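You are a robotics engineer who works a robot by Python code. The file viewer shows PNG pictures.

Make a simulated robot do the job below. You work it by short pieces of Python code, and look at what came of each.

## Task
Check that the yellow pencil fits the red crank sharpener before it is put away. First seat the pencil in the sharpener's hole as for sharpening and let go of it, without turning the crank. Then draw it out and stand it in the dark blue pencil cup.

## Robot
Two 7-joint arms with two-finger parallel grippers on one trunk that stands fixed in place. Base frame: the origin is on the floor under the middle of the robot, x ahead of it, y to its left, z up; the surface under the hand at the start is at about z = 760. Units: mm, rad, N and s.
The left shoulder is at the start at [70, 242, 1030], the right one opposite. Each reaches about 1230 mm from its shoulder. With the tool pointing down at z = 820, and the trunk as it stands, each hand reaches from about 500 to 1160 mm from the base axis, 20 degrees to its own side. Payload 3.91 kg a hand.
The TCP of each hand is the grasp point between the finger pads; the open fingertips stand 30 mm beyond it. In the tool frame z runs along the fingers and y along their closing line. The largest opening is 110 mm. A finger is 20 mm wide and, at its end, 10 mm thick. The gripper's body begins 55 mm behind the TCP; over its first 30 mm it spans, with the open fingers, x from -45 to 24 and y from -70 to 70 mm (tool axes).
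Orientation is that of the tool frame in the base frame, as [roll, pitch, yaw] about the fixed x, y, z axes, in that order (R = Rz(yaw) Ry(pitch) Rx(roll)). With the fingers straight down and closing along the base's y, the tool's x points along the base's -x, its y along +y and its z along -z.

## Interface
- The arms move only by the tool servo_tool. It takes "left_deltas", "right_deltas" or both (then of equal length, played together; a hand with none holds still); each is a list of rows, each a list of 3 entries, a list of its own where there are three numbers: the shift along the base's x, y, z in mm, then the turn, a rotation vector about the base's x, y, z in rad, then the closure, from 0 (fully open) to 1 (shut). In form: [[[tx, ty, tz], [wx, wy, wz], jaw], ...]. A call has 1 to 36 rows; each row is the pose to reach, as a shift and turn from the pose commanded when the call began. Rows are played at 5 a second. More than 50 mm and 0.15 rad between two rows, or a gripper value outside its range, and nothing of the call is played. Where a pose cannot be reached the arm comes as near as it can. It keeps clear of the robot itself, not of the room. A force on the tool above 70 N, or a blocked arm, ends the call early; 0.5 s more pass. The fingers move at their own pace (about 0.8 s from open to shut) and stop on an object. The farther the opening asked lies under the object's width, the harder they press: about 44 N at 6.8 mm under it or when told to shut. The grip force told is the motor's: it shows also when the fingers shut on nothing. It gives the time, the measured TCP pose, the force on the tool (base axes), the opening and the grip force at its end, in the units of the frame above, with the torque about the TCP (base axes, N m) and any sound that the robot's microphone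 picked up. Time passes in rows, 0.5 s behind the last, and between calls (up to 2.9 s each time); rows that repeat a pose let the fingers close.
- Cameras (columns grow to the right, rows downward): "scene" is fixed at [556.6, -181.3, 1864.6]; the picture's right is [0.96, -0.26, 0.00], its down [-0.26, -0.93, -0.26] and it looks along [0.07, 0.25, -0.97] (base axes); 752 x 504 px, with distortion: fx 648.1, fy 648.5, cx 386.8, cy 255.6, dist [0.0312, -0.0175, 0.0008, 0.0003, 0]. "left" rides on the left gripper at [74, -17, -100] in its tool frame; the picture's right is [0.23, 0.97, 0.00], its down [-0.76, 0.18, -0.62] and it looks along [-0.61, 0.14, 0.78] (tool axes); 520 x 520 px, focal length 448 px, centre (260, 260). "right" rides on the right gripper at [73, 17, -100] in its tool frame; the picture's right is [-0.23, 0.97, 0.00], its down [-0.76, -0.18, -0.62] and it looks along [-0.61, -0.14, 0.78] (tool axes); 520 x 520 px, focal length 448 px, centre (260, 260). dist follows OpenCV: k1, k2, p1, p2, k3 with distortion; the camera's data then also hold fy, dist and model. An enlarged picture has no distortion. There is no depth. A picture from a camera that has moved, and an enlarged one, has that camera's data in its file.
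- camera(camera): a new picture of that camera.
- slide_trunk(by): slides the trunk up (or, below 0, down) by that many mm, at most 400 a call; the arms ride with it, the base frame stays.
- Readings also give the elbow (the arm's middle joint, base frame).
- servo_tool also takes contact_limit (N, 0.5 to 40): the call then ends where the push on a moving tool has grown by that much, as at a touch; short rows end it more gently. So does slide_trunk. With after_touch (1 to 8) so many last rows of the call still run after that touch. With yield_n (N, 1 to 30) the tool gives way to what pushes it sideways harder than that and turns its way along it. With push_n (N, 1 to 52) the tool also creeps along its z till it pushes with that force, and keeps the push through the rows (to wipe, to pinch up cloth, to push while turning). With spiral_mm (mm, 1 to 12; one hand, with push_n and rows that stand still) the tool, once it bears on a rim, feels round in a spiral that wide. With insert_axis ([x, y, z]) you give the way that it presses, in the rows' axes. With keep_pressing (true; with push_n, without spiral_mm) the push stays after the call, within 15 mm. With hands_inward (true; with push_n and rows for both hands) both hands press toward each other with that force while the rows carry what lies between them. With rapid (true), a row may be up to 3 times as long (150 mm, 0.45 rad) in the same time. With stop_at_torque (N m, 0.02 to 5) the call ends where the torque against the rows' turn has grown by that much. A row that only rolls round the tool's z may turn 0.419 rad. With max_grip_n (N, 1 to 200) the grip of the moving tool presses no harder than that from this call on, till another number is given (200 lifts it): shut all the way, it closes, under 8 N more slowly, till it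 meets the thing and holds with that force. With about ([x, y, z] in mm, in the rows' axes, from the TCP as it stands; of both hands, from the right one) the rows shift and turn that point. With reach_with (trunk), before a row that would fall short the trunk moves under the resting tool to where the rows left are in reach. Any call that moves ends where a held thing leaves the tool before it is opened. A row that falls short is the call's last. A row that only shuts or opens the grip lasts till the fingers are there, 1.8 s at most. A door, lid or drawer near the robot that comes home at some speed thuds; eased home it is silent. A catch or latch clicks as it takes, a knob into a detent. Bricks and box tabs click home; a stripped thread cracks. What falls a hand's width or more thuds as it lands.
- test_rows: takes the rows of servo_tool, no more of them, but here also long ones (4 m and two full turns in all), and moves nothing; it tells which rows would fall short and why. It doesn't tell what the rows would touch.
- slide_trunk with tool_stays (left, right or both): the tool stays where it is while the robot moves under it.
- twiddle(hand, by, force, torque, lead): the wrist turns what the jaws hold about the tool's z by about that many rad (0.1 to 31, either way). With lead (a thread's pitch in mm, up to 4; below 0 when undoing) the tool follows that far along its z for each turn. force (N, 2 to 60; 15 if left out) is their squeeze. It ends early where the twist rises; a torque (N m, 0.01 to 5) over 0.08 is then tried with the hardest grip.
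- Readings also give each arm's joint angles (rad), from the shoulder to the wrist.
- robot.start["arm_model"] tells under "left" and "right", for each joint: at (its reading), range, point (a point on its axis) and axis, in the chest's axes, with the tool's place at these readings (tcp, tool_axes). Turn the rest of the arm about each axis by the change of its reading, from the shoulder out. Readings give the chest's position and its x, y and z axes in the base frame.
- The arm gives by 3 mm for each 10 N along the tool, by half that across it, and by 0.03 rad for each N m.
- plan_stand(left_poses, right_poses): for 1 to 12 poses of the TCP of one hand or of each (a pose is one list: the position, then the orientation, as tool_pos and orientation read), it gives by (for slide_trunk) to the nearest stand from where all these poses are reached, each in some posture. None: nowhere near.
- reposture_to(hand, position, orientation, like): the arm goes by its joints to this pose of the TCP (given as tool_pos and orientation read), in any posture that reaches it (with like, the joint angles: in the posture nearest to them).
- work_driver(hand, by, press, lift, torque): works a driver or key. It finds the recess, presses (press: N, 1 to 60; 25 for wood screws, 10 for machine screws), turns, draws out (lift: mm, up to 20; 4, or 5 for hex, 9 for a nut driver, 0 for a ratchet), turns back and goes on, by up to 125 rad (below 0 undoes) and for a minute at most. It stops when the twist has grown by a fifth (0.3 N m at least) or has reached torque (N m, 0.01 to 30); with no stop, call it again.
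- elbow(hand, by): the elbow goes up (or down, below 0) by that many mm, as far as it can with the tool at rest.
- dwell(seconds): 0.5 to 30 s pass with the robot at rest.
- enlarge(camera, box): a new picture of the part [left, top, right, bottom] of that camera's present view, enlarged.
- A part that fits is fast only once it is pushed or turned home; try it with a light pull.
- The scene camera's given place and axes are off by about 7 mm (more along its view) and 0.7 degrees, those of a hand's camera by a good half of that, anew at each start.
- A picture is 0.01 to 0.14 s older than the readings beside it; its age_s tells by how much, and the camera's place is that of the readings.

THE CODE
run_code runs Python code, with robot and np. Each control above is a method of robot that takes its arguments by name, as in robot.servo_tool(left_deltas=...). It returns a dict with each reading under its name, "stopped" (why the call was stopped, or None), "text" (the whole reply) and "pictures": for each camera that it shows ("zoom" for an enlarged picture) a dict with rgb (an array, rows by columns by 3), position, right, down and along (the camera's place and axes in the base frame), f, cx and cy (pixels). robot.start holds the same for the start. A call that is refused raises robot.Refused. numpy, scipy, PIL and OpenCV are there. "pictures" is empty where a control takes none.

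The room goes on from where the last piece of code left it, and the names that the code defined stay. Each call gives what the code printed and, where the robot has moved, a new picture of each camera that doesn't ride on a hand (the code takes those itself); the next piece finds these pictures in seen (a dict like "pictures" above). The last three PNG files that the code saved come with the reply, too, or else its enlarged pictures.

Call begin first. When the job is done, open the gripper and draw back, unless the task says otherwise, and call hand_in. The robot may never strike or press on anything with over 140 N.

Request:
begin()

```text
The code runs in /workdir/runs/start0.
clock: 0.0
left_tool_pos: [672.3, 233.2, 1117.6]
left_orientation: [-3.141, -0.001, -3.14]
left_wrist_force: [0.2, 0.1, -0.9]
left_wrist_torque: [0.02, 0.05, 0.0]
left_grip_width: 110.1
left_gripper_force: 0.2
left_joint angles: [1.689, 0.853, -1.148, 1.93, 1.836, -2.012, 1.154]
left_elbow: [444.1, 627.9, 1089.3]
right_tool_pos: [701.2, -254.8, 1071.3]
right_orientation: [-3.141, 0.0, -3.14]
right_wrist_force: [-1.3, -0.1, 0.5]
right_wrist_torque: [-0.01, 0.03, 0.04]
right_grip_width: 110.0
right_gripper_force: 0.0
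right_joint angles: [1.573, 0.864, -1.1, 1.904, 1.73, -2.012, 1.075]
right_elbow: [447.1, -633.4, 1050.1]
trunk travel left (down, up): [-475.0, 465.0]
chest position: [9.0, -0.8, 1028.1]
chest axes: [[1.0, 0.0004, -0.0094], [-0.0004, 1.0, 0.0001], [0.0094, -0.0001, 1.0]]
at 0 s; pictures: scene
```

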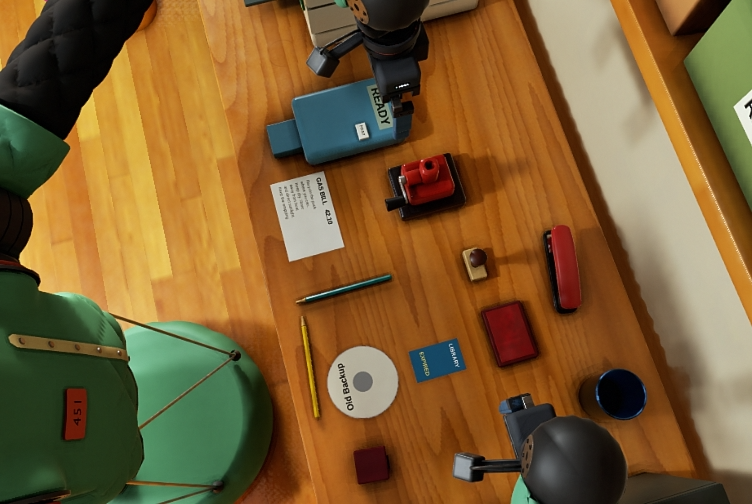

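```python
from PIL import Image
import json
print(robot.start.keys())
p=robot.start['pictures']['scene']
print({k:v for k,v in p.items() if k!='rgb'})
def save(p,n):
    Image.fromarray(np.asarray(p['rgb']).astype(np.uint8)).save(n)
r=robot.enlarge(camera='scene',box=[360,125,490,245]); save(r['pictures']['zoom'],'a.png')
for h,n in (('left','b.png'),('right','c.png')):
    r=robot.camera(camera=h); save(r['pictures'][h],n)
    print({k:v for k,v in r['pictures'][h].items() if k!='rgb'})
print(robot.start['arm_model'])
```

```text
dict_keys(['stopped', 'text', 'clock', 'left_tool_pos', 'left_orientation', 'left_wrist_force', 'left_wrist_torque', 'left_grip_width', 'left_gripper_force', 'left_joint angles', 'left_elbow', 'right_tool_pos', 'right_orientation', 'right_wrist_force', 'right_wrist_torque', 'right_grip_width', 'right_gripper_force', 'right_joint angles', 'right_elbow', 'trunk travel left (down, up)', 'chest position', 'chest axes', 'pictures', 'arm_model'])
{'position': array([ 556.6, -181.3, 1864.6]), 'right': array([ 0.9643, -0.2649,  0.    ]), 'down': array([-0.2558, -0.9312, -0.2596]), 'along': array([ 0.0688,  0.2503, -0.9657]), 'f': 648.1, 'cx': 386.8, 'cy': 255.6, 'fy': 648.5, 'dist': array([ 0.0312, -0.0175,  0.0008,  0.0003,  0.    ]), 'model': 'radial', 'age_s': 0.039}
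{'position': array([ 597.4,  215.6, 1217.2]), 'right': array([-2.290e-01,  9.735e-01,  8.000e-04]), 'down': array([0.7621, 0.1788, 0.6224]), 'along': array([ 0.6057,  0.1431, -0.7827]), 'f': 447.5, 'cx': 260.0, 'cy': 260.0, 'age_s': 0.034}
{'position': array([ 629.4, -238.1, 1171.9]), 'right': array([ 2.262e-01,  9.741e-01, -8.000e-04]), 'down': array([ 0.7626, -0.1765,  0.6223]), 'along': array([ 0.606 , -0.1413, -0.7828]), 'f': 447.5, 'cx': 260.0, 'cy': 260.0, 'age_s': 0.033}
{'left': {'at': [1.68913, 0.85312, -1.1486, 1.93068, 1.83661, -2.01184, 1.15454], 'range': [[-1.15192, 2.96706], [-0.40143, 2.56563], [-2.56563, 2.56563], [0.03491, 2.51327], [-2.86234, 2.86234], [-2.00713, 2.00713], [-3.00197, 3.00197]], 'point': [[60.3, 156.0, 1.3], [60.3, 242.6, 1.3], [166.1, 364.8, 14.9], [436.4, 627.7, 64.9], [524.7, 514.0, 143.5], [646.6, 233.3, 290.4], [647.6, 233.3, 235.4]], 'axis': [[0.0, -1.0, 0.0001], [-0.1275, 0.0001, 0.9918], [-0.6523, -0.7533, -0.0838], [0.4225, -0.2696, -0.8653], [-0.3592, 0.8268, -0.433], [-0.9139, -0.4056, -0.0163], [-0.0177, -0.0004, 0.9998]], 'slides': [False, False, False, False, False, False, False], 'tcp': [649.9, 233.4, 100.5], 'tool_axes': [[-0.9998, -0.0013, -0.0177], [-0.0013, 1.0, 0.0004], [0.0177, 0.0004, -0.9998]]}, 'right': {'at': [1.57324, 0.86394, -1.09903, 1.9045, 1.7298, -2.01236, 1.07442], 'range': [[-1.15192, 2.96706], [-0.40143, 2.56563], [-2.56563, 2.56563], [0.03491, 2.51327], [-2.86234, 2.86234], [-2.00713, 2.00713], [-3.00197, 3.00197]], 'point': [[60.3, -155.8, 1.3], [60.3, -242.4, 1.3], [165.6, -365.8, 2.6], [436.4, -632.1, 22.7], [534.8, -524.7, 98.0], [678.1, -254.6, 245.4], [679.1, -254.6, 190.4]], 'axis': [[0.0, -1.0, 0.0001], [0.0118, -0.0001, -0.9999], [0.6494, -0.7604, 0.0078], [-0.3561, -0.2951, 0.8866], [0.4221,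 0.7957, 0.4344], [0.8795, -0.4756, 0.0164], [0.0182, -0.0009, -0.9998]], 'slides': [False, False, False, False, False, False, False], 'tcp': [681.5, -254.7, 55.5], 'tool_axes': [[-0.9998, -0.0007, -0.0182], [-0.0007, 1.0, -0.0009], [0.0182, -0.0009, -0.9998]]}}
at 0 s; pictures: a.png, b.png, c.png
```

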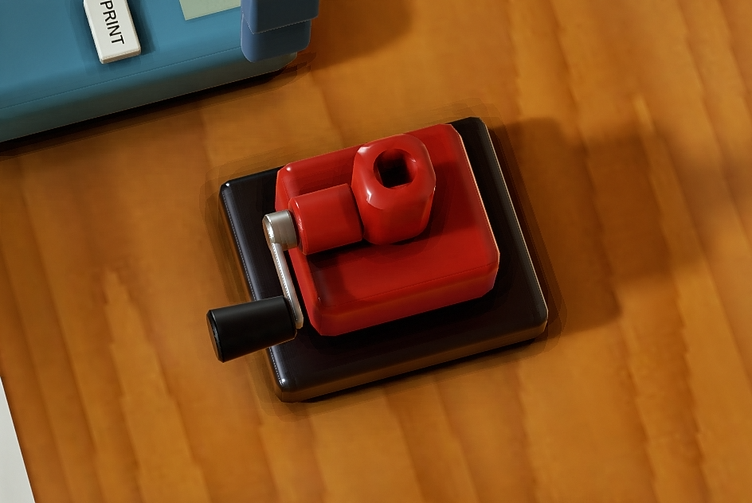

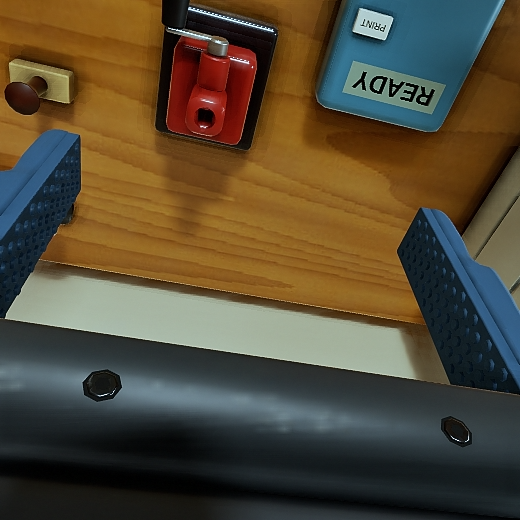

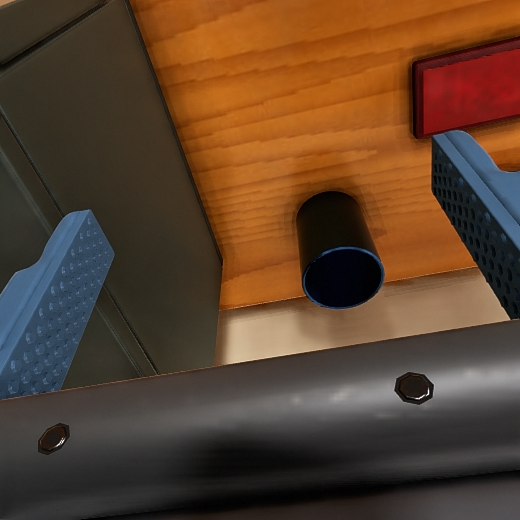

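```python
import cv2
from scipy.spatial.transform import Rotation as Rot
np.set_printoptions(precision=3,suppress=True,linewidth=150)
def ray(p,u,v):
    if 'dist' in p and p.get('dist') is not None and np.any(p['dist']):
        K=np.array([[p['f'],0,p['cx']],[0,p.get('fy',p['f']),p['cy']],[0,0,1.]])
        x,y=cv2.undistortPoints(np.array([[[u,v]]],float),K,np.array(p['dist'],float))[0,0]
    else:
        x=(u-p['cx'])/p['f']; y=(v-p['cy'])/p.get('fy',p['f'])
    d=np.array(p['along'])+x*np.array(p['right'])+y*np.array(p['down'])
    return np.array(p['position'],float),d/np.linalg.norm(d)
def onz(p,u,v,z):
    o,d=ray(p,u,v); return o+d*(z-o[2])/d[2]
def proj(p,X):
    d=np.array(X,float)-p['position']
    z=d@p['along']; return np.array([p['cx']+p['f']*(d@p['right'])/z,p['cy']+p.get('fy',p['f'])*(d@p['down'])/z])
def tri(obs):
    A=np.zeros((3,3));b=np.zeros(3);rs=[]
    for p,u,v in obs:
        o,d=ray(p,u,v);M=np.eye(3)-np.outer(d,d);A+=M;b+=M@o;rs.append((o,M))
    X=np.linalg.solve(A,b)
    return X,[round(float(np.linalg.norm(M@(X-o))),2) for o,M in rs]
S0=robot.start['pictures']['scene']
L0=robot.camera(camera='left')['pictures']['left']
R0=robot.camera(camera='right')['pictures']['right']
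Z0=robot.enlarge(camera='scene',box=[360,125,490,245])['pictures']['zoom']
print({k:v for k,v in Z0.items() if k!='rgb'},Z0['rgb'].shape)
print('hole',tri([(Z0,394,167),(L0,205,117)]))
print('cup',tri([(S0,621,394),(R0,343,278)]))
for n,uv in dict(tip=(302,316),end=(317,418),g1=(296,302),g2=(391,277),cd=(362,382),tab=(215,40),tab2=(315,480),back=(520,10),back2=(700,470)).items(): print(n,onz(S0,*uv,764))
Z1=robot.enlarge(camera='scene',box=[240,290,420,440])['pictures']['zoom'];save(Z1,'a.png')
Z2=robot.enlarge(camera='scene',box=[540,330,700,450])['pictures']['zoom'];save(Z2,'b.png')
Z3=robot.enlarge(camera='left',box=[140,0,300,160])['pictures']['zoom'];save(Z3,'c.png')
```

```text
{'position': array([ 556.6, -181.3, 1864.6]), 'right': array([ 0.964, -0.265,  0.   ]), 'down': array([-0.256, -0.931, -0.26 ]), 'along': array([ 0.069,  0.25 , -0.966]), 'f': 2723.7, 'cx': 215.5, 'cy': 547.8, 'age_s': 0.039} (503, 752, 3)
hole (array([734.072, 204.343, 876.058]), [1.07, 1.07])
cup (array([ 914.369, -223.931,  853.47 ]), [0.62, 0.62])
tip [466.459  39.183 764.   ]
end [ 451.196 -131.943  764.   ]
g1 [462.13   65.633 764.   ]
g2 [631.845  64.808 764.   ]
cd [537.287 -95.499 764.   ]
tab [430.176 605.134 764.   ]
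tab2 [ 425.455 -224.3    764.   ]
back [1016.315  512.801  764.   ]
back2 [1024.515 -371.193  764.   ]
at 0 s; pictures: a.png, b.png, c.png
```

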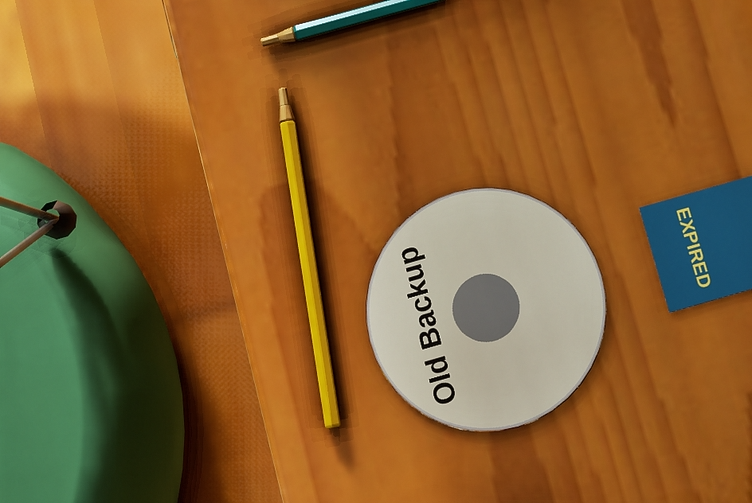

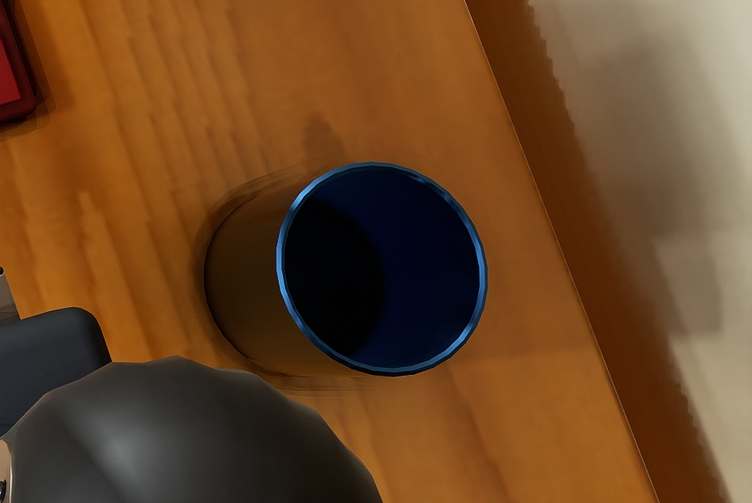

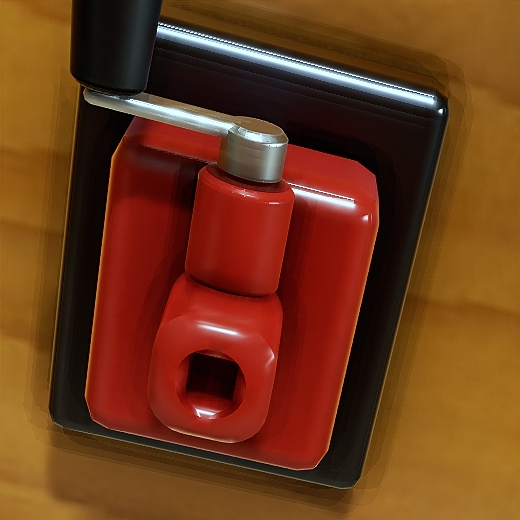

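```python
for z in (1000,1100,1200,1300): print(z,onz(S0,612,0,z),onz(S0,751,290,z))
def Rof(rpy): return Rot.from_euler('xyz',rpy).as_matrix()
def rpy(R): return Rot.from_matrix(R).as_euler('xyz')
def frame(z,x):
    z=np.array(z,float);z/=np.linalg.norm(z);x=np.array(x,float);x-=z*(x@z);x/=np.linalg.norm(x)
    return np.column_stack([x,np.cross(z,x),z])
def pose(p,R): return [float(a) for a in list(p)+list(rpy(R))]
tipdir=np.array([15.3,171.1,0]);tipdir/=np.linalg.norm(tipdir)
Rp=frame([0,0,-1],-tipdir)
def Rh(az,tilt=0):
    a=np.radians(az);t=np.radians(tilt)
    return frame([np.cos(a)*np.cos(t),np.sin(a)*np.cos(t),-np.sin(t)],[0,0,1])
import warnings;warnings.filterwarnings('ignore')
for hand in ('right','left'):
    k=hand+'_poses'
    print(hand,'pick',robot.plan_stand(**{k:[pose([455,-90,791],Rp),pose([455,-90,900],Rp)]})['text'])
    for az in (-60,-30,0,30,60):
        d=Rh(az)[:,2]*27
        print(hand,az,robot.plan_stand(**{k:[pose(np.array([734,204,970])-d,Rh(az)),pose(np.array([734,204,1050])-d,Rh(az))]})['text'][:200])
```

```text
1000 [1058.674  342.702 1000.   ] [1079.846 -133.655 1000.   ]
1100 [1000.604  282.096 1100.   ] [1019.327 -139.166 1100.   ]
1200 [ 942.534  221.49  1200.   ] [ 958.808 -144.676 1200.   ]
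1300 [ 884.464  160.883 1300.   ] [ 898.289 -150.187 1300.   ]
right pick by: 0.0
right -60 by: None
right -30 by: 0.0
right 0 by: 0.0
right 30 by: 0.0
right 60 by: 0.0
left pick by: 0.0
left -60 by: 0.0
left -30 by: 0.0
left 0 by: 0.0
left 30 by: 0.0
left 60 by: 0.0
at 0 s; pictures: scene
```

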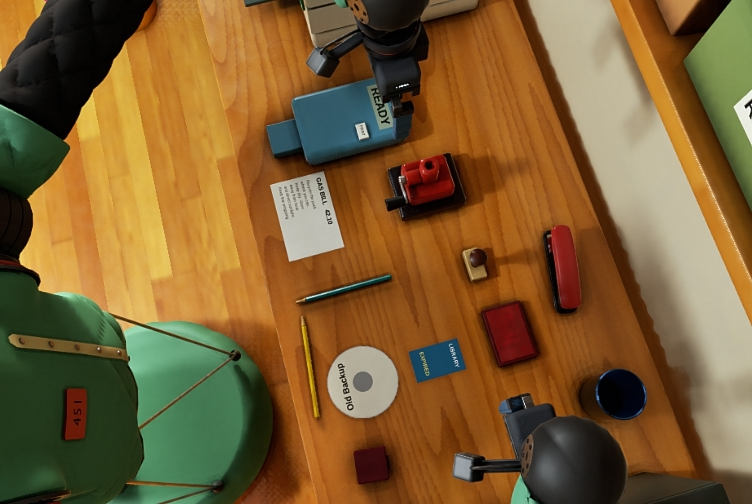

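```python
ST=dict(robot.start)
JAW={'left':0.0,'right':0.0}
def upd(r):
    for k,v in r.items():
        if k not in('pictures',): ST[k]=v
    return r
def cur(h): return np.array(ST[h+'_tool_pos'],float),Rof(ST[h+'_orientation'])
def rows_to(h,wps,jaw=None,step=35.,astep=0.11):
    p0,R0_=cur(h); rows=[]; pa,Ra=p0,R0_
    j=JAW[h] if jaw is None else jaw
    for p,R in wps:
        p=pa if p is None else np.array(p,float); R=Ra if R is None else R
        w=Rot.from_matrix(R@Ra.T).as_rotvec()
        n=max(1,int(np.ceil(np.linalg.norm(p-pa)/step)),int(np.ceil(np.linalg.norm(w)/astep)))
        for i in range(1,n+1):
            s=i/n; Ri=Rot.from_rotvec(w*s).as_matrix()@Ra
            rows.append([(pa+(p-pa)*s-p0).tolist(),Rot.from_matrix(Ri@R0_.T).as_rotvec().tolist(),float(j)])
        pa,Ra=p,R
    return rows
def show(h):
    print(h,'pos',np.array(ST[h+'_tool_pos']),'rpy',np.array(ST[h+'_orientation']),'F',ST[h+'_wrist_force'],'T',ST[h+'_wrist_torque'],'w',ST[h+'_grip_width'],'g',ST[h+'_gripper_force'],'\n   q',ST[h+'_joint angles'],'elbow',ST[h+'_elbow'],'chest',ST['chest position'],'stopped',ST['stopped'])
def go(h,wps,jaw=None,step=35.,astep=0.11,hold=1,**kw):
    rows=rows_to(h,wps,jaw,step,astep)
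    rows+= [rows[-1]]*hold
    assert len(rows)<=36,len(rows)
    r=upd(robot.servo_tool(**{h+'_deltas':rows},**kw))
    if jaw is not None: JAW[h]=jaw
    show(h); return r
def test(h,wps,step=120.,astep=0.3):
    rows=rows_to(h,wps,None,step,astep)
    print(len(rows),robot.test_rows(**{h+'_deltas':rows})['text'])
def cam(h,n=None):
    p=robot.camera(camera=h)['pictures'][h]
    if n: save(p,n)
    return p
def zoom(h,box,n=None):
    p=robot.enlarge(camera=h,box=[int(b) for b in box])['pictures']['zoom']
    if n: save(p,n)
    return p
test('right',[([470,-80,950],Rp),([455,-90,791],Rp)])
test('right',[([470,-80,950],Rp),([455,-90,791],Rp),([470,-80,1000],Rp),([600,0,1050],Rh(45))])
```

```text
7 every row is in reach
18 right hand would fall short: row 14, 15, 16, 17, 18 (row 14: joint 4 at its end (1 is at the shoulder); short by 16.0 mm and 0.314 rad; another posture of the arm reaches the last pose; with reach_with the robot looks for a place from which the rows are in reach)
at 0 s; pictures: scene
```

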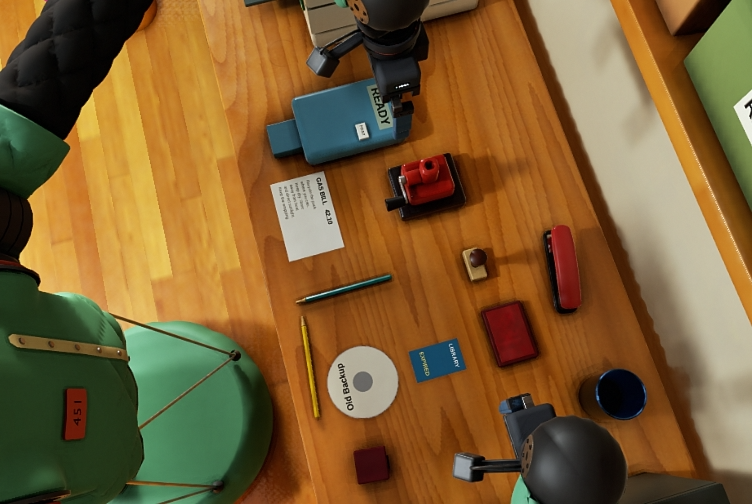

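```python
go('right',[([480,-110,1000],Rp),([460,-90,930],Rp)])
P1=cam('right','a.png')
```

```text
right pos [458.6 -87.8 929.9] rpy [ 3.138  0.001 -1.663] F [0.0, 0.1, -0.4] T [0.0, 0.0, -0.03] w 110.0 g 0.0 
   q [1.593, 0.745, -1.344, 2.459, 1.765, -1.707, 0.25] elbow [490.8, -582.9, 1047.8] chest [10.1, 1.3, 1029.3] stopped None
at 4 s; pictures: scene, a.png
```

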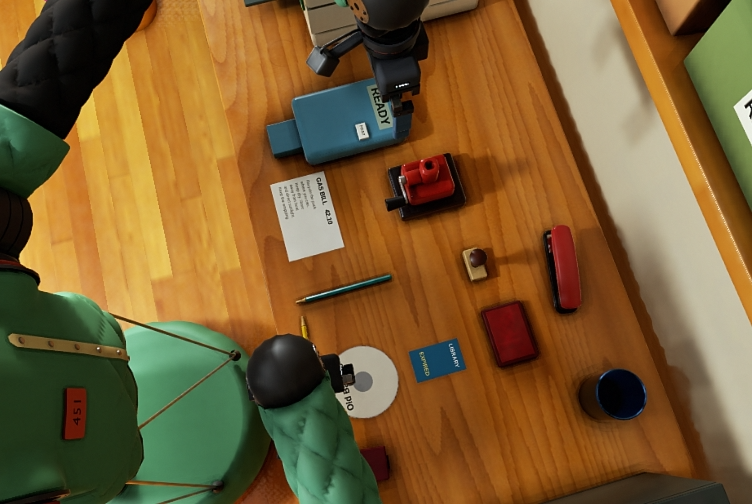

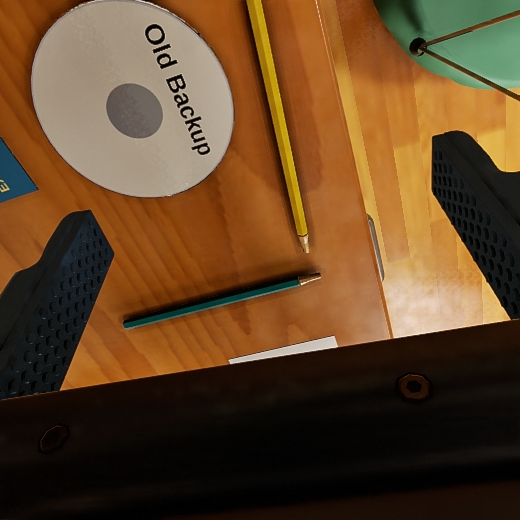

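```python
Z1=zoom('right',[260,190,360,290],'a.png')
go('right',[([455,-170,900],Rp)],hold=2)
P2=cam('right','b.png')
print(onz(P1,307,252,764),onz(P1,254,0,764),onz(P1,134,110,761))
```

```text
right pos [ 457.3 -172.5  901.5] rpy [-3.138 -0.002 -1.664] F [-0.1, 0.7, 0.2] T [0.0, -0.01, 0.0] w 110.0 g 0.0 
   q [1.557, 0.965, -1.367, 2.522, 1.712, -1.689, 0.086] elbow [405.9, -667.6, 1029.8] chest [8.2, -0.4, 1027.7] stopped None
[465.631  43.906 764.   ] [ 449.989 -124.655  764.   ] [537.741 -92.162 761.   ]
at 7 s; pictures: scene, a.png, b.png
```

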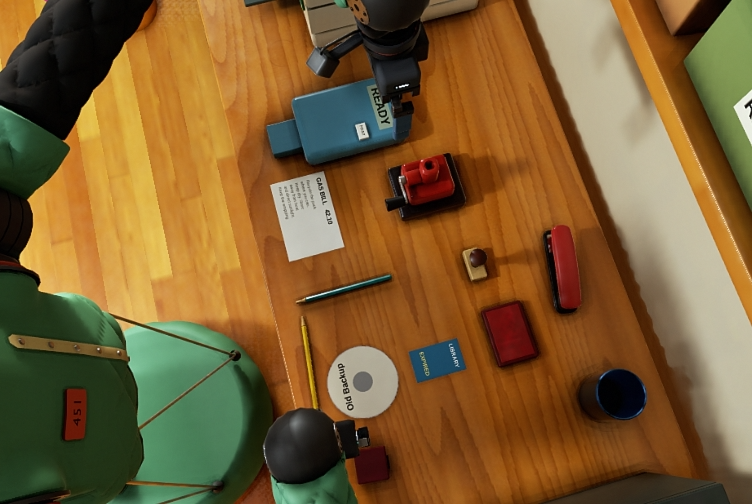

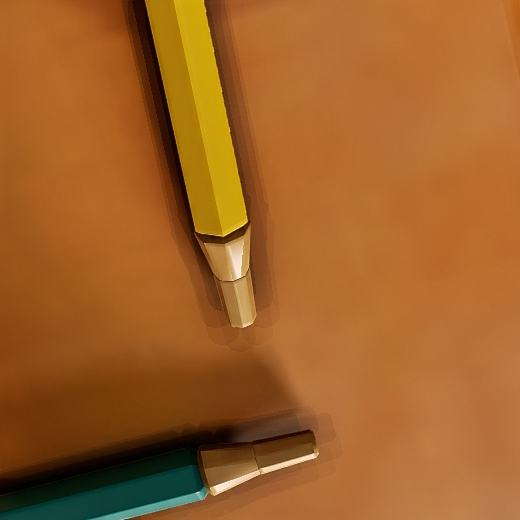

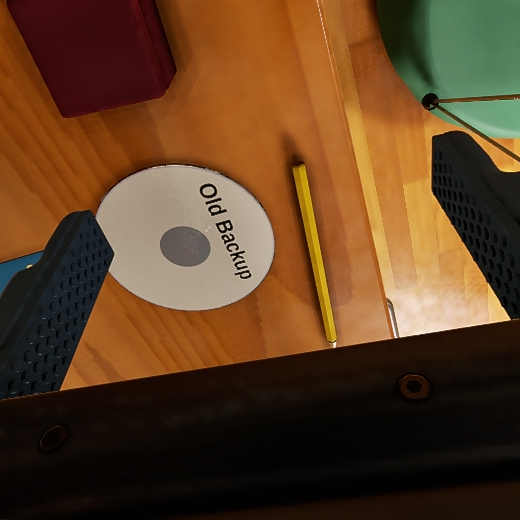

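```python
print('cd',tri([(P1,134.5,110),(P2,185,246)]))
print('shoulder',tri([(Z1,222,232),(P2,332,340.5)]))
for z in (760,764,768):
    a=onz(Z1,243,322,z);b=onz(P2,298.5,164,z);c=onz(Z1,222,232,z);print(z,a,b,c,np.linalg.norm(a-b))
tip=onz(Z1,243,322,764);end=onz(P2,298.5,164,764)
tipdir=(tip-end)/np.linalg.norm(tip-end);print(tipdir)
Rp=frame([0,0,-1],-tipdir)
G=end+tipdir*45
print(G)
go('right',[([G[0],G[1],830],Rp)],jaw=0.68,hold=3)
P3=cam('right','a.png')
```

```text
cd (array([536.725, -92.649, 763.227]), [0.11, 0.11])
shoulder (array([464.598,  26.266, 765.677]), [0.21, 0.21])
760 [466.254  46.863 760.   ] [ 449.966 -124.574  760.   ] [465.     30.311 760.   ] 172.20915921219958
764 [465.805  43.771 764.   ] [ 449.678 -126.565  764.   ] [464.569  27.464 764.   ] 171.0979377592329
768 [465.356  40.679 768.   ] [ 449.389 -128.557  768.   ] [464.138  24.618 768.   ] 169.98673487551955
[0.094 0.996 0.   ]
[453.919 -81.766 764.   ]
right pos [453.1 -79.  828.8] rpy [-3.141  0.002 -1.66 ] F [-0.7, -0.4, -0.2] T [0.01, -0.02, 0.0] w 35.7 g 0.1 
   q [1.456, 0.733, -1.468, 2.485, 1.531, -1.653, 0.264] elbow [495.0, -578.4, 983.7] chest [9.1, 0.7, 1027.1] stopped None
at 9 s; pictures: scene, a.png
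```

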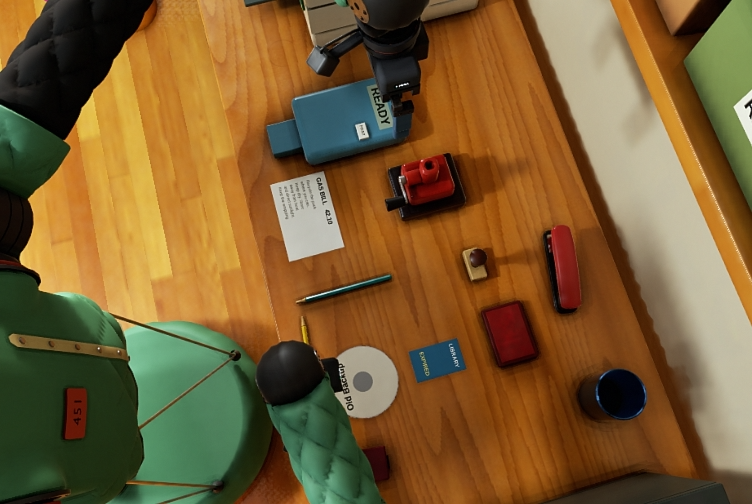

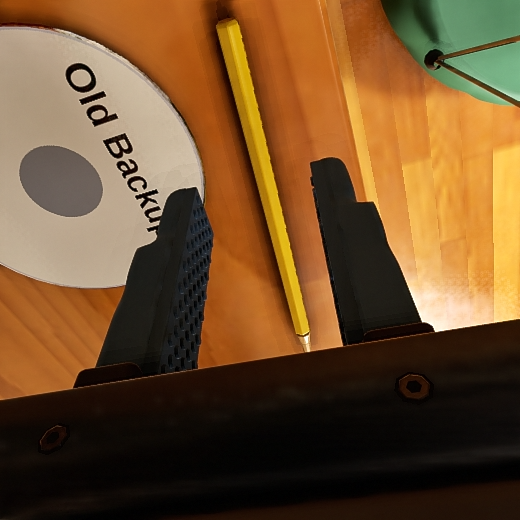

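```python
p,R=cur('right')
for y in (-17.85,17.85):
    for x in (10,-10): print(x,y,proj(P3,p+R@np.array([x,y,30])))
print('end',tri([(P2,298.5,164),(P3,226.5,23)]))
print('shoulder',tri([(Z1,222,232),(P2,332,340.5),(P3,303,333)]))
for z in (764,766):
    e=onz(P3,226.5,23,z);s=onz(P3,303,333,z);print(e,s,R.T@(e-p),R.T@(s-p))
Z=zoom('right',[160,120,360,320],'a.png')
```

```text
10 -17.85 [203.723 180.689]
-10 -17.85 [220.763 229.632]
10 17.85 [311.403 157.926]
-10 17.85 [320.521 210.266]
end (array([ 450.187, -126.18 ,  763.436]), [0.47, 0.47])
shoulder (array([464.516,  25.529, 766.752]), [0.24, 0.37, 0.36])
[ 450.589 -126.188  764.   ] [465.216  29.061 764.   ] [47.354 -1.664 64.706] [-108.581   -2.402   65.019]
[ 450.342 -126.506  766.   ] [464.792  26.871 766.   ] [47.688 -1.448 62.706] [-106.366   -2.177   63.014]
at 9 s; pictures: a.png
```

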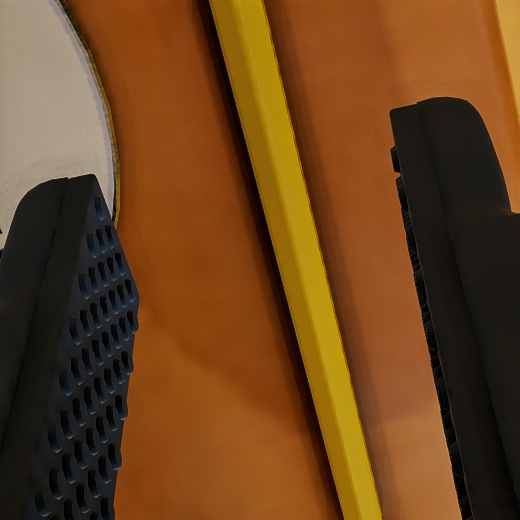

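```python
go('right',[([454.3,-81.5,806],Rp)],jaw=0.83,hold=3)
P4=cam('right','a.png')
```

```text
right pos [454.7 -84.2 806.5] rpy [-3.141  0.002 -1.66 ] F [-0.3, 0.3, 1.1] T [0.0, -0.01, 0.02] w 18.4 g 0.0 
   q [1.422, 0.745, -1.494, 2.482, 1.475, -1.641, 0.248] elbow [489.8, -583.2, 970.2] chest [9.1, 0.6, 1027.1] stopped None
at 10 s; pictures: scene, a.png
```

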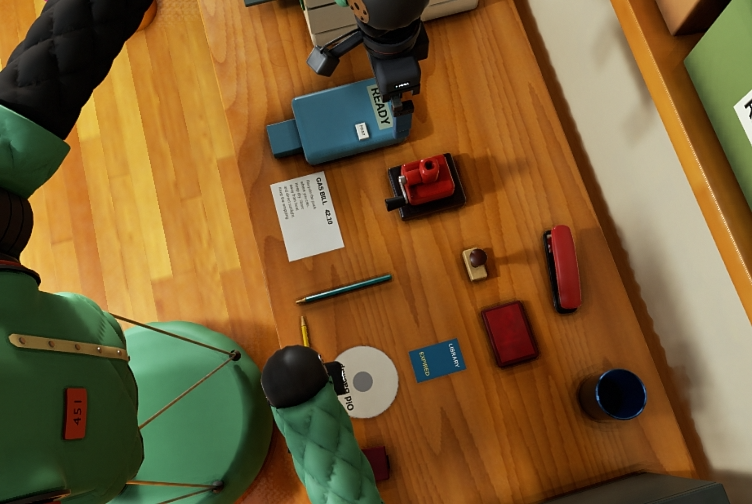

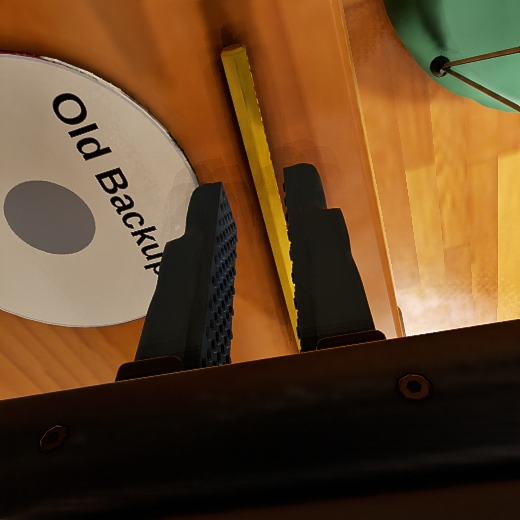

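```python
p,R=cur('right')
rows=[[[-0.4,0,-d],[0,0,0],0.83] for d in (4,8,10,11.5,13,14.5,16,17.5,19,20)]
r=upd(robot.servo_tool(right_deltas=rows,contact_limit=3));show('right')
P5=cam('right','a.png')
```

```text
right pos [451.8 -83.6 789.5] rpy [ 3.14   0.001 -1.668] F [-0.3, 0.0, 0.5] T [0.0, -0.01, -0.02] w 18.4 g 0.2 
   q [1.398, 0.749, -1.513, 2.484, 1.438, -1.634, 0.253] elbow [485.6, -583.4, 958.4] chest [9.1, 0.7, 1027.1] stopped stopped in row 9 (right hand): the force on the tool changed by as much as was asked; the commanded pose now lies on the row's line, as far along as the tool got
at 13 s; pictures: scene, a.png
```

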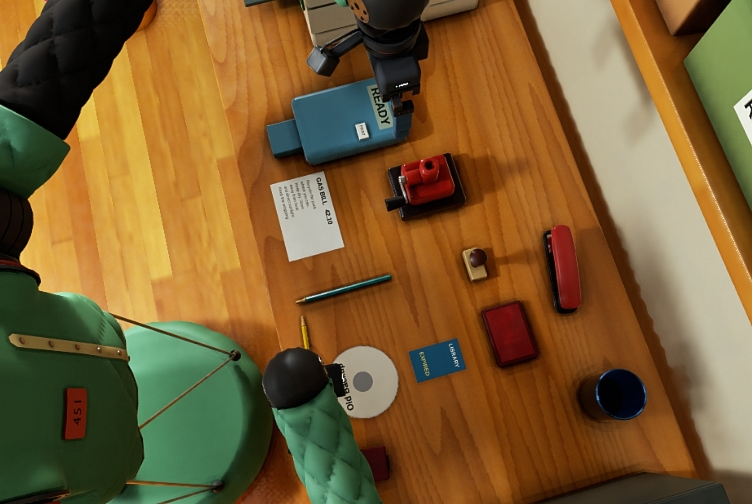

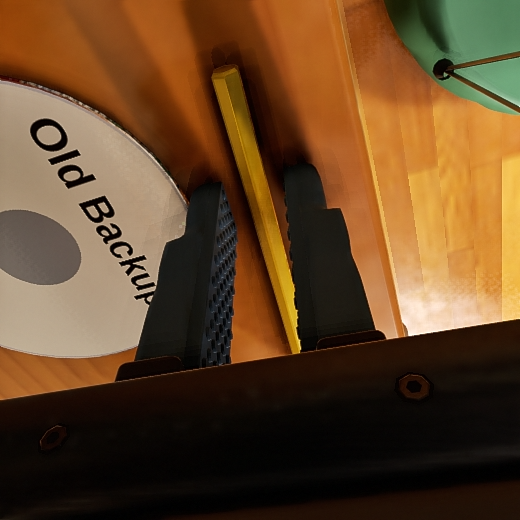

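```python
rows=[[[0.3,0,0.8],[0,0,0],0.83]]*2+[[[0.3,0,0.8],[0,0,0],1.0]]*7
r=upd(robot.servo_tool(right_deltas=rows,max_grip_n=30));JAW['right']=1.0;show('right')
P6=cam('right','a.png')
p,R=cur('right')
go('right',[(p+[0,0,8],None)],step=3,hold=0)
go('right',[(p+[0,0,60],None)],step=15)
P7=cam('right','b.png')
```

```text
right pos [453.7 -83.2 791.7] rpy [ 3.138 -0.001 -1.668] F [-0.1, 0.1, -0.2] T [-0.01, -0.02, -0.01] w 6.2 g 36.6 
   q [1.401, 0.745, -1.511, 2.482, 1.445, -1.635, 0.255] elbow [487.0, -582.3, 957.8] chest [9.1, 0.7, 1027.1] stopped None
right pos [452.6 -83.8 799.2] rpy [ 3.138 -0.001 -1.668] F [-0.2, -0.4, -0.8] T [0.02, 0.0, 0.01] w 6.2 g 36.8 
   q [1.41, 0.745, -1.501, 2.484, 1.463, -1.642, 0.257] elbow [484.9, -580.9, 963.2] chest [9.1, 0.7, 1027.1] stopped None
right pos [455.7 -82.1 852.1] rpy [ 3.14  -0.001 -1.668] F [-1.0, 0.1, -0.2] T [-0.05, -0.02, -0.01] w 6.2 g 36.6 
   q [1.48, 0.737, -1.426, 2.484, 1.59, -1.677, 0.269] elbow [493.0, -578.0, 992.2] chest [9.1, 0.7, 1027.1] stopped None
at 17 s; pictures: scene, a.png, b.png
```

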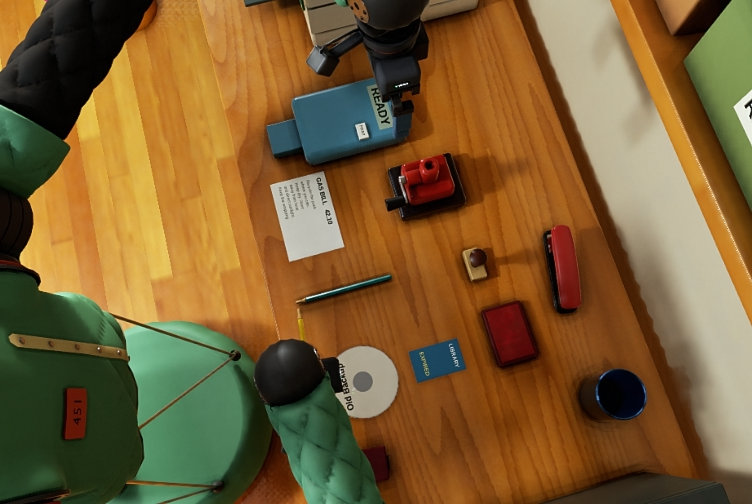

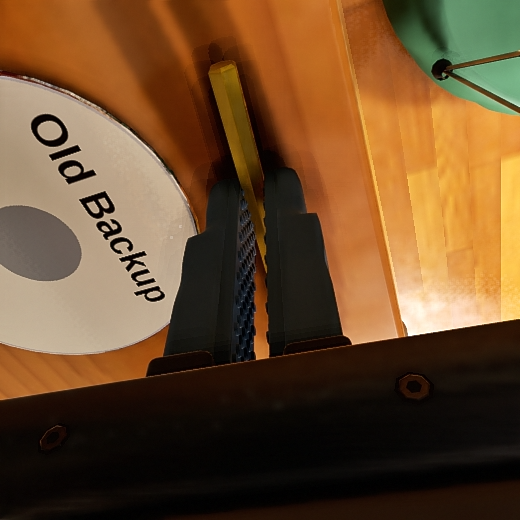

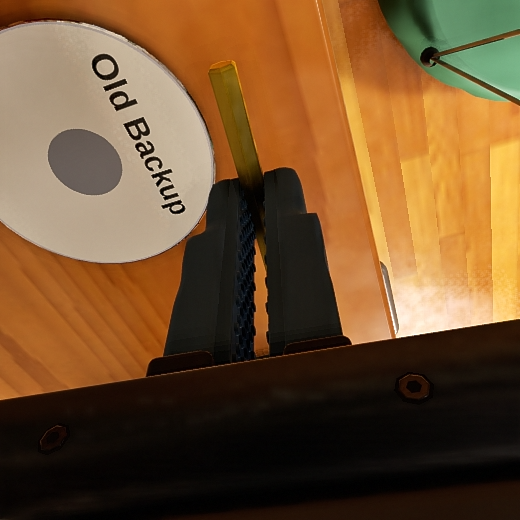

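```python
HOLE=np.array([734,204,876.])
CL=np.array([74,-17,-100.])
def viewpose(T,az,el,dist,off=29):
    a=np.radians(az);e=np.radians(el);t=np.radians(el+off)
    v=np.array([np.cos(a)*np.cos(e),np.sin(a)*np.cos(e),-np.sin(e)])
    z=np.array([np.cos(a)*np.cos(t),np.sin(a)*np.cos(t),-np.sin(t)])
    x=np.array([-np.cos(a)*np.sin(t),-np.sin(a)*np.sin(t),-np.cos(t)])
    R=frame(z,x); c=np.array(T)-v*dist
    return c-R@CL,R
for az in (-20,-45,-90,-110):
    vp=viewpose(HOLE+[0,0,15],az,28,290);print(az,vp[0]);test('left',[vp])
test('right',[([520,-80,1000],Rp),([700,-60,1080],Rp),([720,0,1080],Rh(45)),([715,185,1050],Rh(45)),([715,185,950],Rh(45))])
test('right',[([520,-80,1000],Rp),([700,-60,1080],Rp),([720,0,1080],Rh(60)),([720,180,1050],Rh(60)),([720,180,950],Rh(60))])
```

```text
-20 [608.7   267.697 983.583]
3 every row is in reach
-45 [647.359 314.683 983.583]
4 every row is in reach
-90 [751.    343.529 983.583]
6 every row is in reach
-110 [797.697 329.3   983.583]
7 every row is in reach
16 every row is in reach
17 every row is in reach
at 17 s; pictures: scene
```

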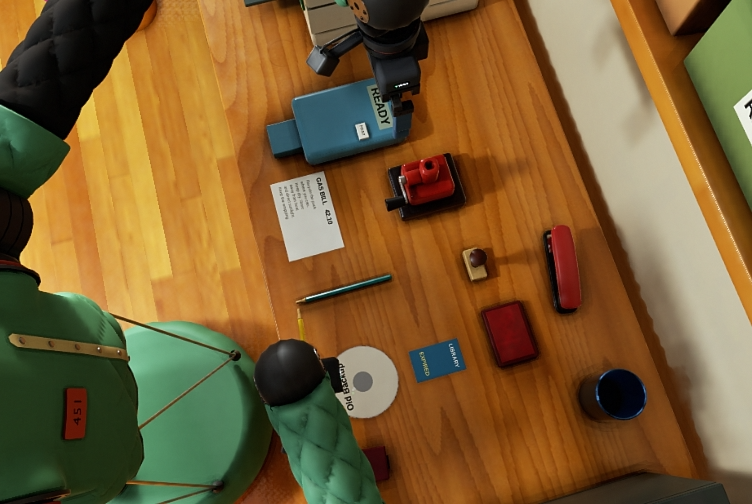

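```python
vp=viewpose(HOLE+[0,0,15],-15,32,300)
go('left',[vp],hold=2)
LA=cam('left','a.png')
u,v=proj(LA,HOLE);print(u,v)
ZA=zoom('left',[u-50,v-50,u+50,v+50],'b.png')
```

```text
left pos [601.6 256.1 999.5] rpy [-3.14   0.5    2.888] F [0.1, 0.5, 0.1] T [-0.01, 0.04, -0.03] w 110.1 g 0.0 
   q [1.606, 1.162, -1.248, 2.374, 1.421, -1.511, 0.951] elbow [319.1, 725.7, 1049.8] chest [7.3, 2.0, 1024.6] stopped None
213.4750507474036 160.44273279848608
at 19 s; pictures: scene, a.png, b.png
```

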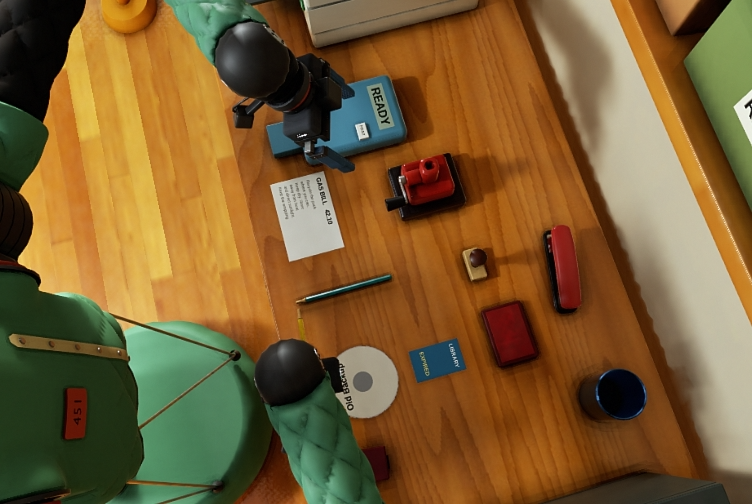

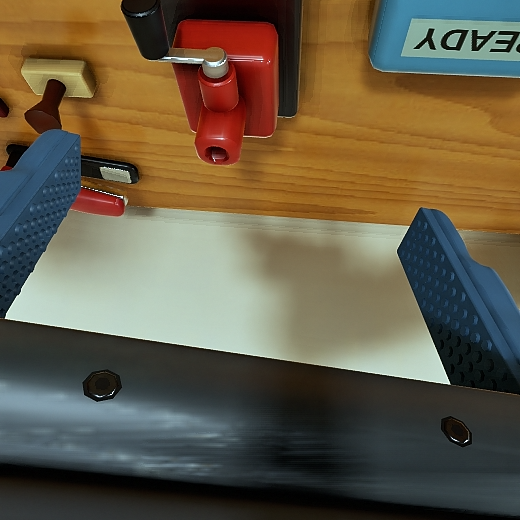

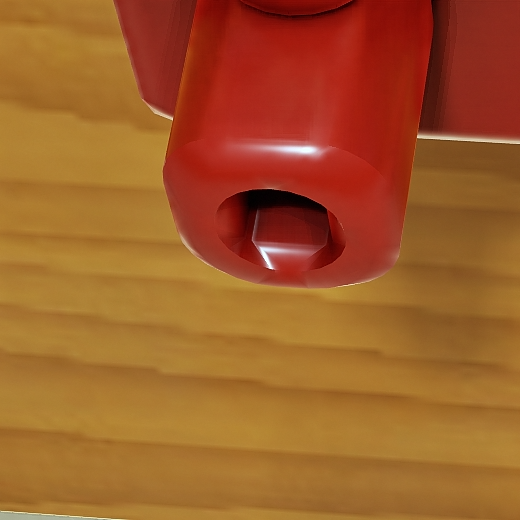

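```python
VA=vp
VB=viewpose(HOLE+[0,0,15],-85,32,300)
go('left',[viewpose(HOLE+[0,0,15],-50,32,300),VB],hold=2)
LB=cam('left','a.png')
u,v=proj(LB,HOLE);print(u,v)
ZB=zoom('left',[u-50,v-50,u+50,v+50],'b.png')
print(tri([(ZA,281,230),(Z3,210,384)]))
```

```text
left pos [736.9 347.1 998.5] rpy [3.137 0.515 1.649] F [0.4, 0.1, -0.7] T [-0.01, 0.01, 0.0] w 110.1 g 0.1 
   q [1.497, 1.131, -1.194, 1.833, 1.97, -1.494, -0.747] elbow [330.4, 715.1, 1018.0] chest [7.2, 2.7, 1022.6] stopped None
216.8478359194009 158.79896801105707
(array([737.459, 204.081, 868.021]), [0.65, 0.65])
at 23 s; pictures: scene, a.png, b.png
```

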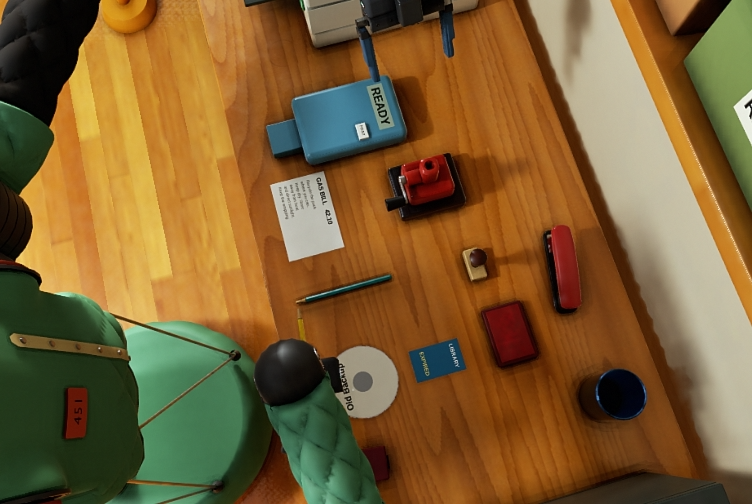

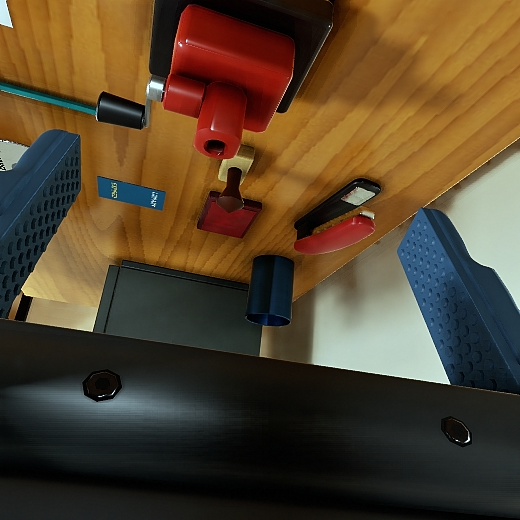

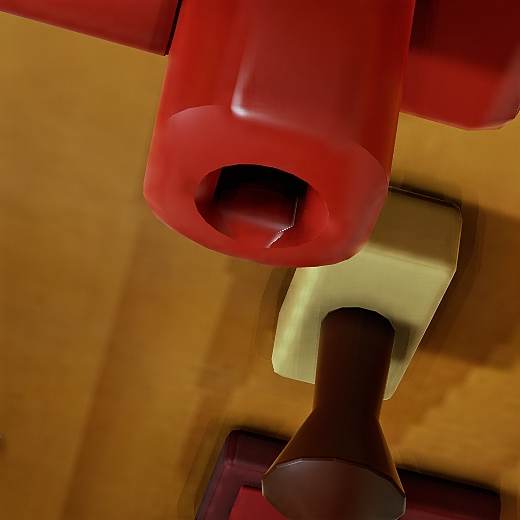

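```python
print(tri([(ZA,281,230),(ZB,262,206)]))
HOLE,res=tri([(ZA,281,230),(ZB,262,206),(Z3,210,384)]);print(HOLE,res)
print('cup',tri([(LB,269,319),(R0,343,278),(S0,621,394)]))
go('right',[([520,-80,1000],Rp),([700,-70,1080],Rp)],step=25)
go('right',[([720,0,1080],Rh(55))],astep=0.09,hold=2)
LC=cam('left','a.png');RC=cam('right','b.png')
```

```text
(array([732.641, 206.466, 870.496]), [1.2, 1.2])
[734.514 204.795 869.621] [0.87, 2.62, 2.3]
cup (array([ 906.479, -224.343,  861.156]), [5.64, 1.02, 4.97])
right pos [ 700.   -68.3 1079.5] rpy [-3.139 -0.005 -1.658] F [0.3, 0.0, -0.6] T [0.02, 0.02, 0.0] w 6.2 g 36.2 
   q [1.82, 0.611, -1.4, 1.843, 1.847, -1.812, -0.201] elbow [515.1, -521.6, 1146.0] chest [9.5, 0.8, 1025.7] stopped None
right pos [ 719.9   -2.3 1078.9] rpy [-2.031 -1.562 -0.153] F [0.1, 0.2, -0.4] T [0.02, 0.01, 0.01] w 6.2 g 36.4 
   q [1.709, 0.874, -1.607, 2.196, 0.113, -0.36, -1.574] elbow [441.6, -632.7, 1079.7] chest [9.3, 0.7, 1027.9] stopped None
at 33 s; pictures: scene, a.png, b.png
```

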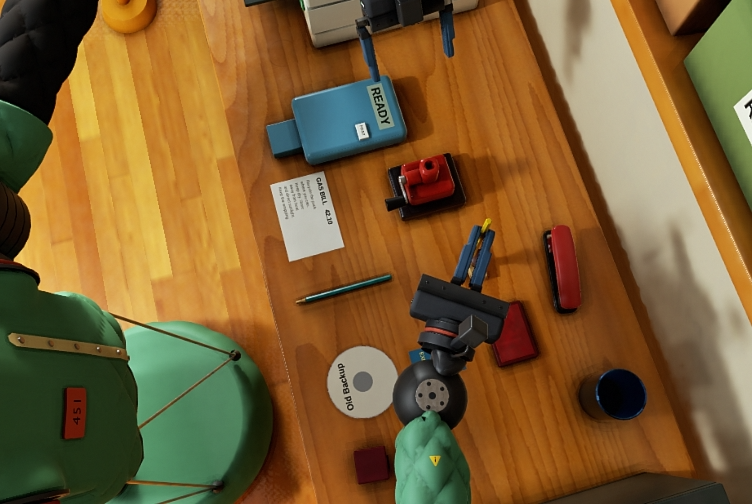

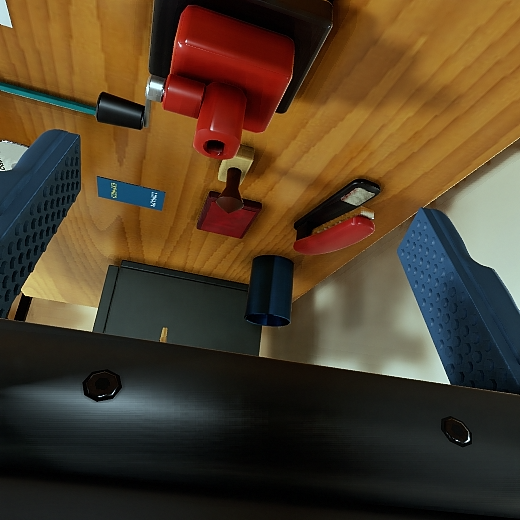

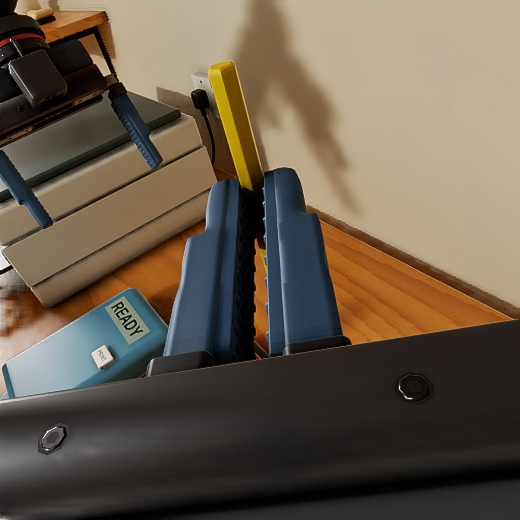

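```python
RI=Rh(55)
TIPT=np.array([-127,0,28.])
def tcp_for(tip,R): return np.array(tip)-R@TIPT
go('right',[(tcp_for(HOLE+[0,0,70],RI),RI),(tcp_for(HOLE+[0,0,22],RI),RI)],step=20,hold=3)
LB2=cam('left','a.png')
u,v=proj(LB2,HOLE+[0,0,15])
ZB2=zoom('left',[u-50,v-50,u+50,v+50],'b.png')
p,R=cur('right');print(p+R@TIPT,proj(ZB2,p+R@TIPT),proj(ZB2,HOLE))
```

```text
right pos [ 717.5  182.2 1021.4] rpy [ 1.743 -1.566  2.36 ] F [-0.5, 0.7, -0.8] T [-0.01, 0.03, 0.0] w 6.2 g 36.6 
   q [1.576, 0.517, -1.581, 2.077, -0.026, -0.597, -1.552] elbow [559.0, -478.9, 1034.5] chest [7.0, 4.2, 1028.8] stopped None
[733.959 204.731 894.378] [249.119 325.818] [281.662 164.055]
at 37 s; pictures: scene, a.png, b.png
```

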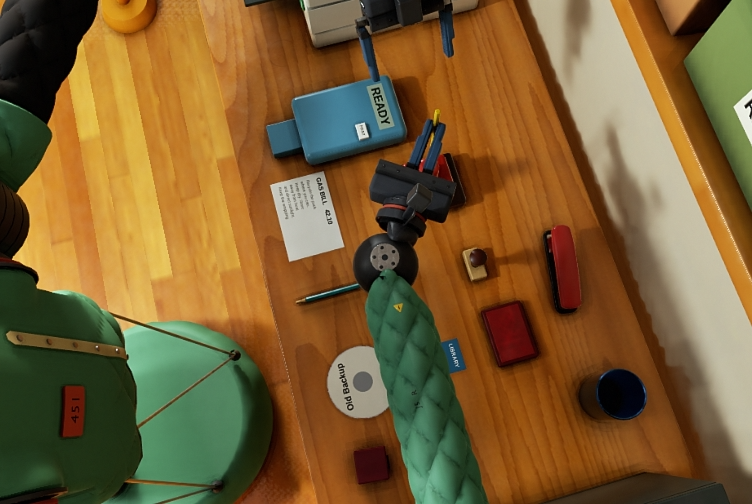

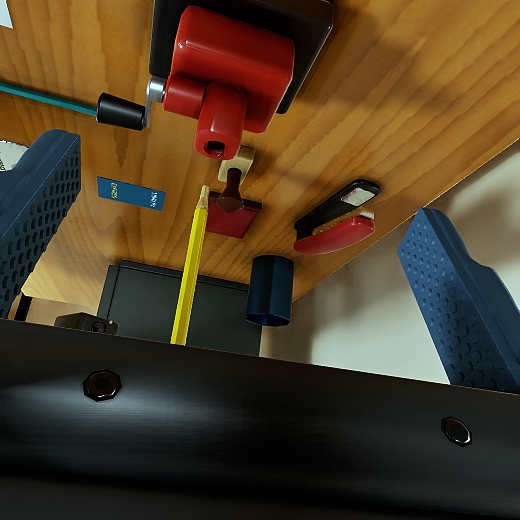

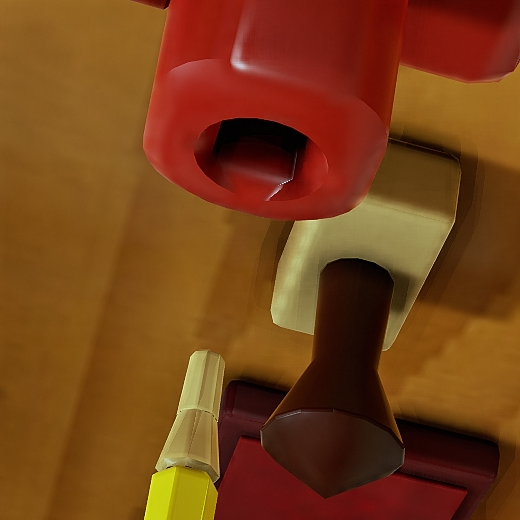

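```python
VA2=viewpose(HOLE+[0,0,20],-20,28,380)
print(VA2[0])
go('left',[viewpose(HOLE+[0,0,20],-55,30,370),VA2],hold=3)
LA2=cam('left','a.png')
u,v=proj(LA2,HOLE+[0,0,15])
ZA2=zoom('left',[u-45,v-45,u+45,v+45],'b.png')
p,R=cur('right');print(p+R@TIPT,proj(ZA2,p+R@TIPT),proj(ZA2,HOLE))
```

```text
[ 534.541  295.67  1024.456]
left pos [ 532.9  295.7 1029.2] rpy [3.14  0.573 2.787] F [-0.5, 0.2, 0.9] T [-0.04, -0.02, -0.04] w 110.1 g 0.0 
   q [1.571, 1.34, -1.121, 2.494, 1.508, -1.447, 0.819] elbow [226.8, 762.5, 1049.9] chest [6.9, 4.0, 1031.8] stopped None
[733.211 202.109 893.556] [234.028 311.561] [280.17  173.486]
at 40 s; hardest press of base, trunk or arm so far: 31 N; pictures: scene, a.png, b.png
```

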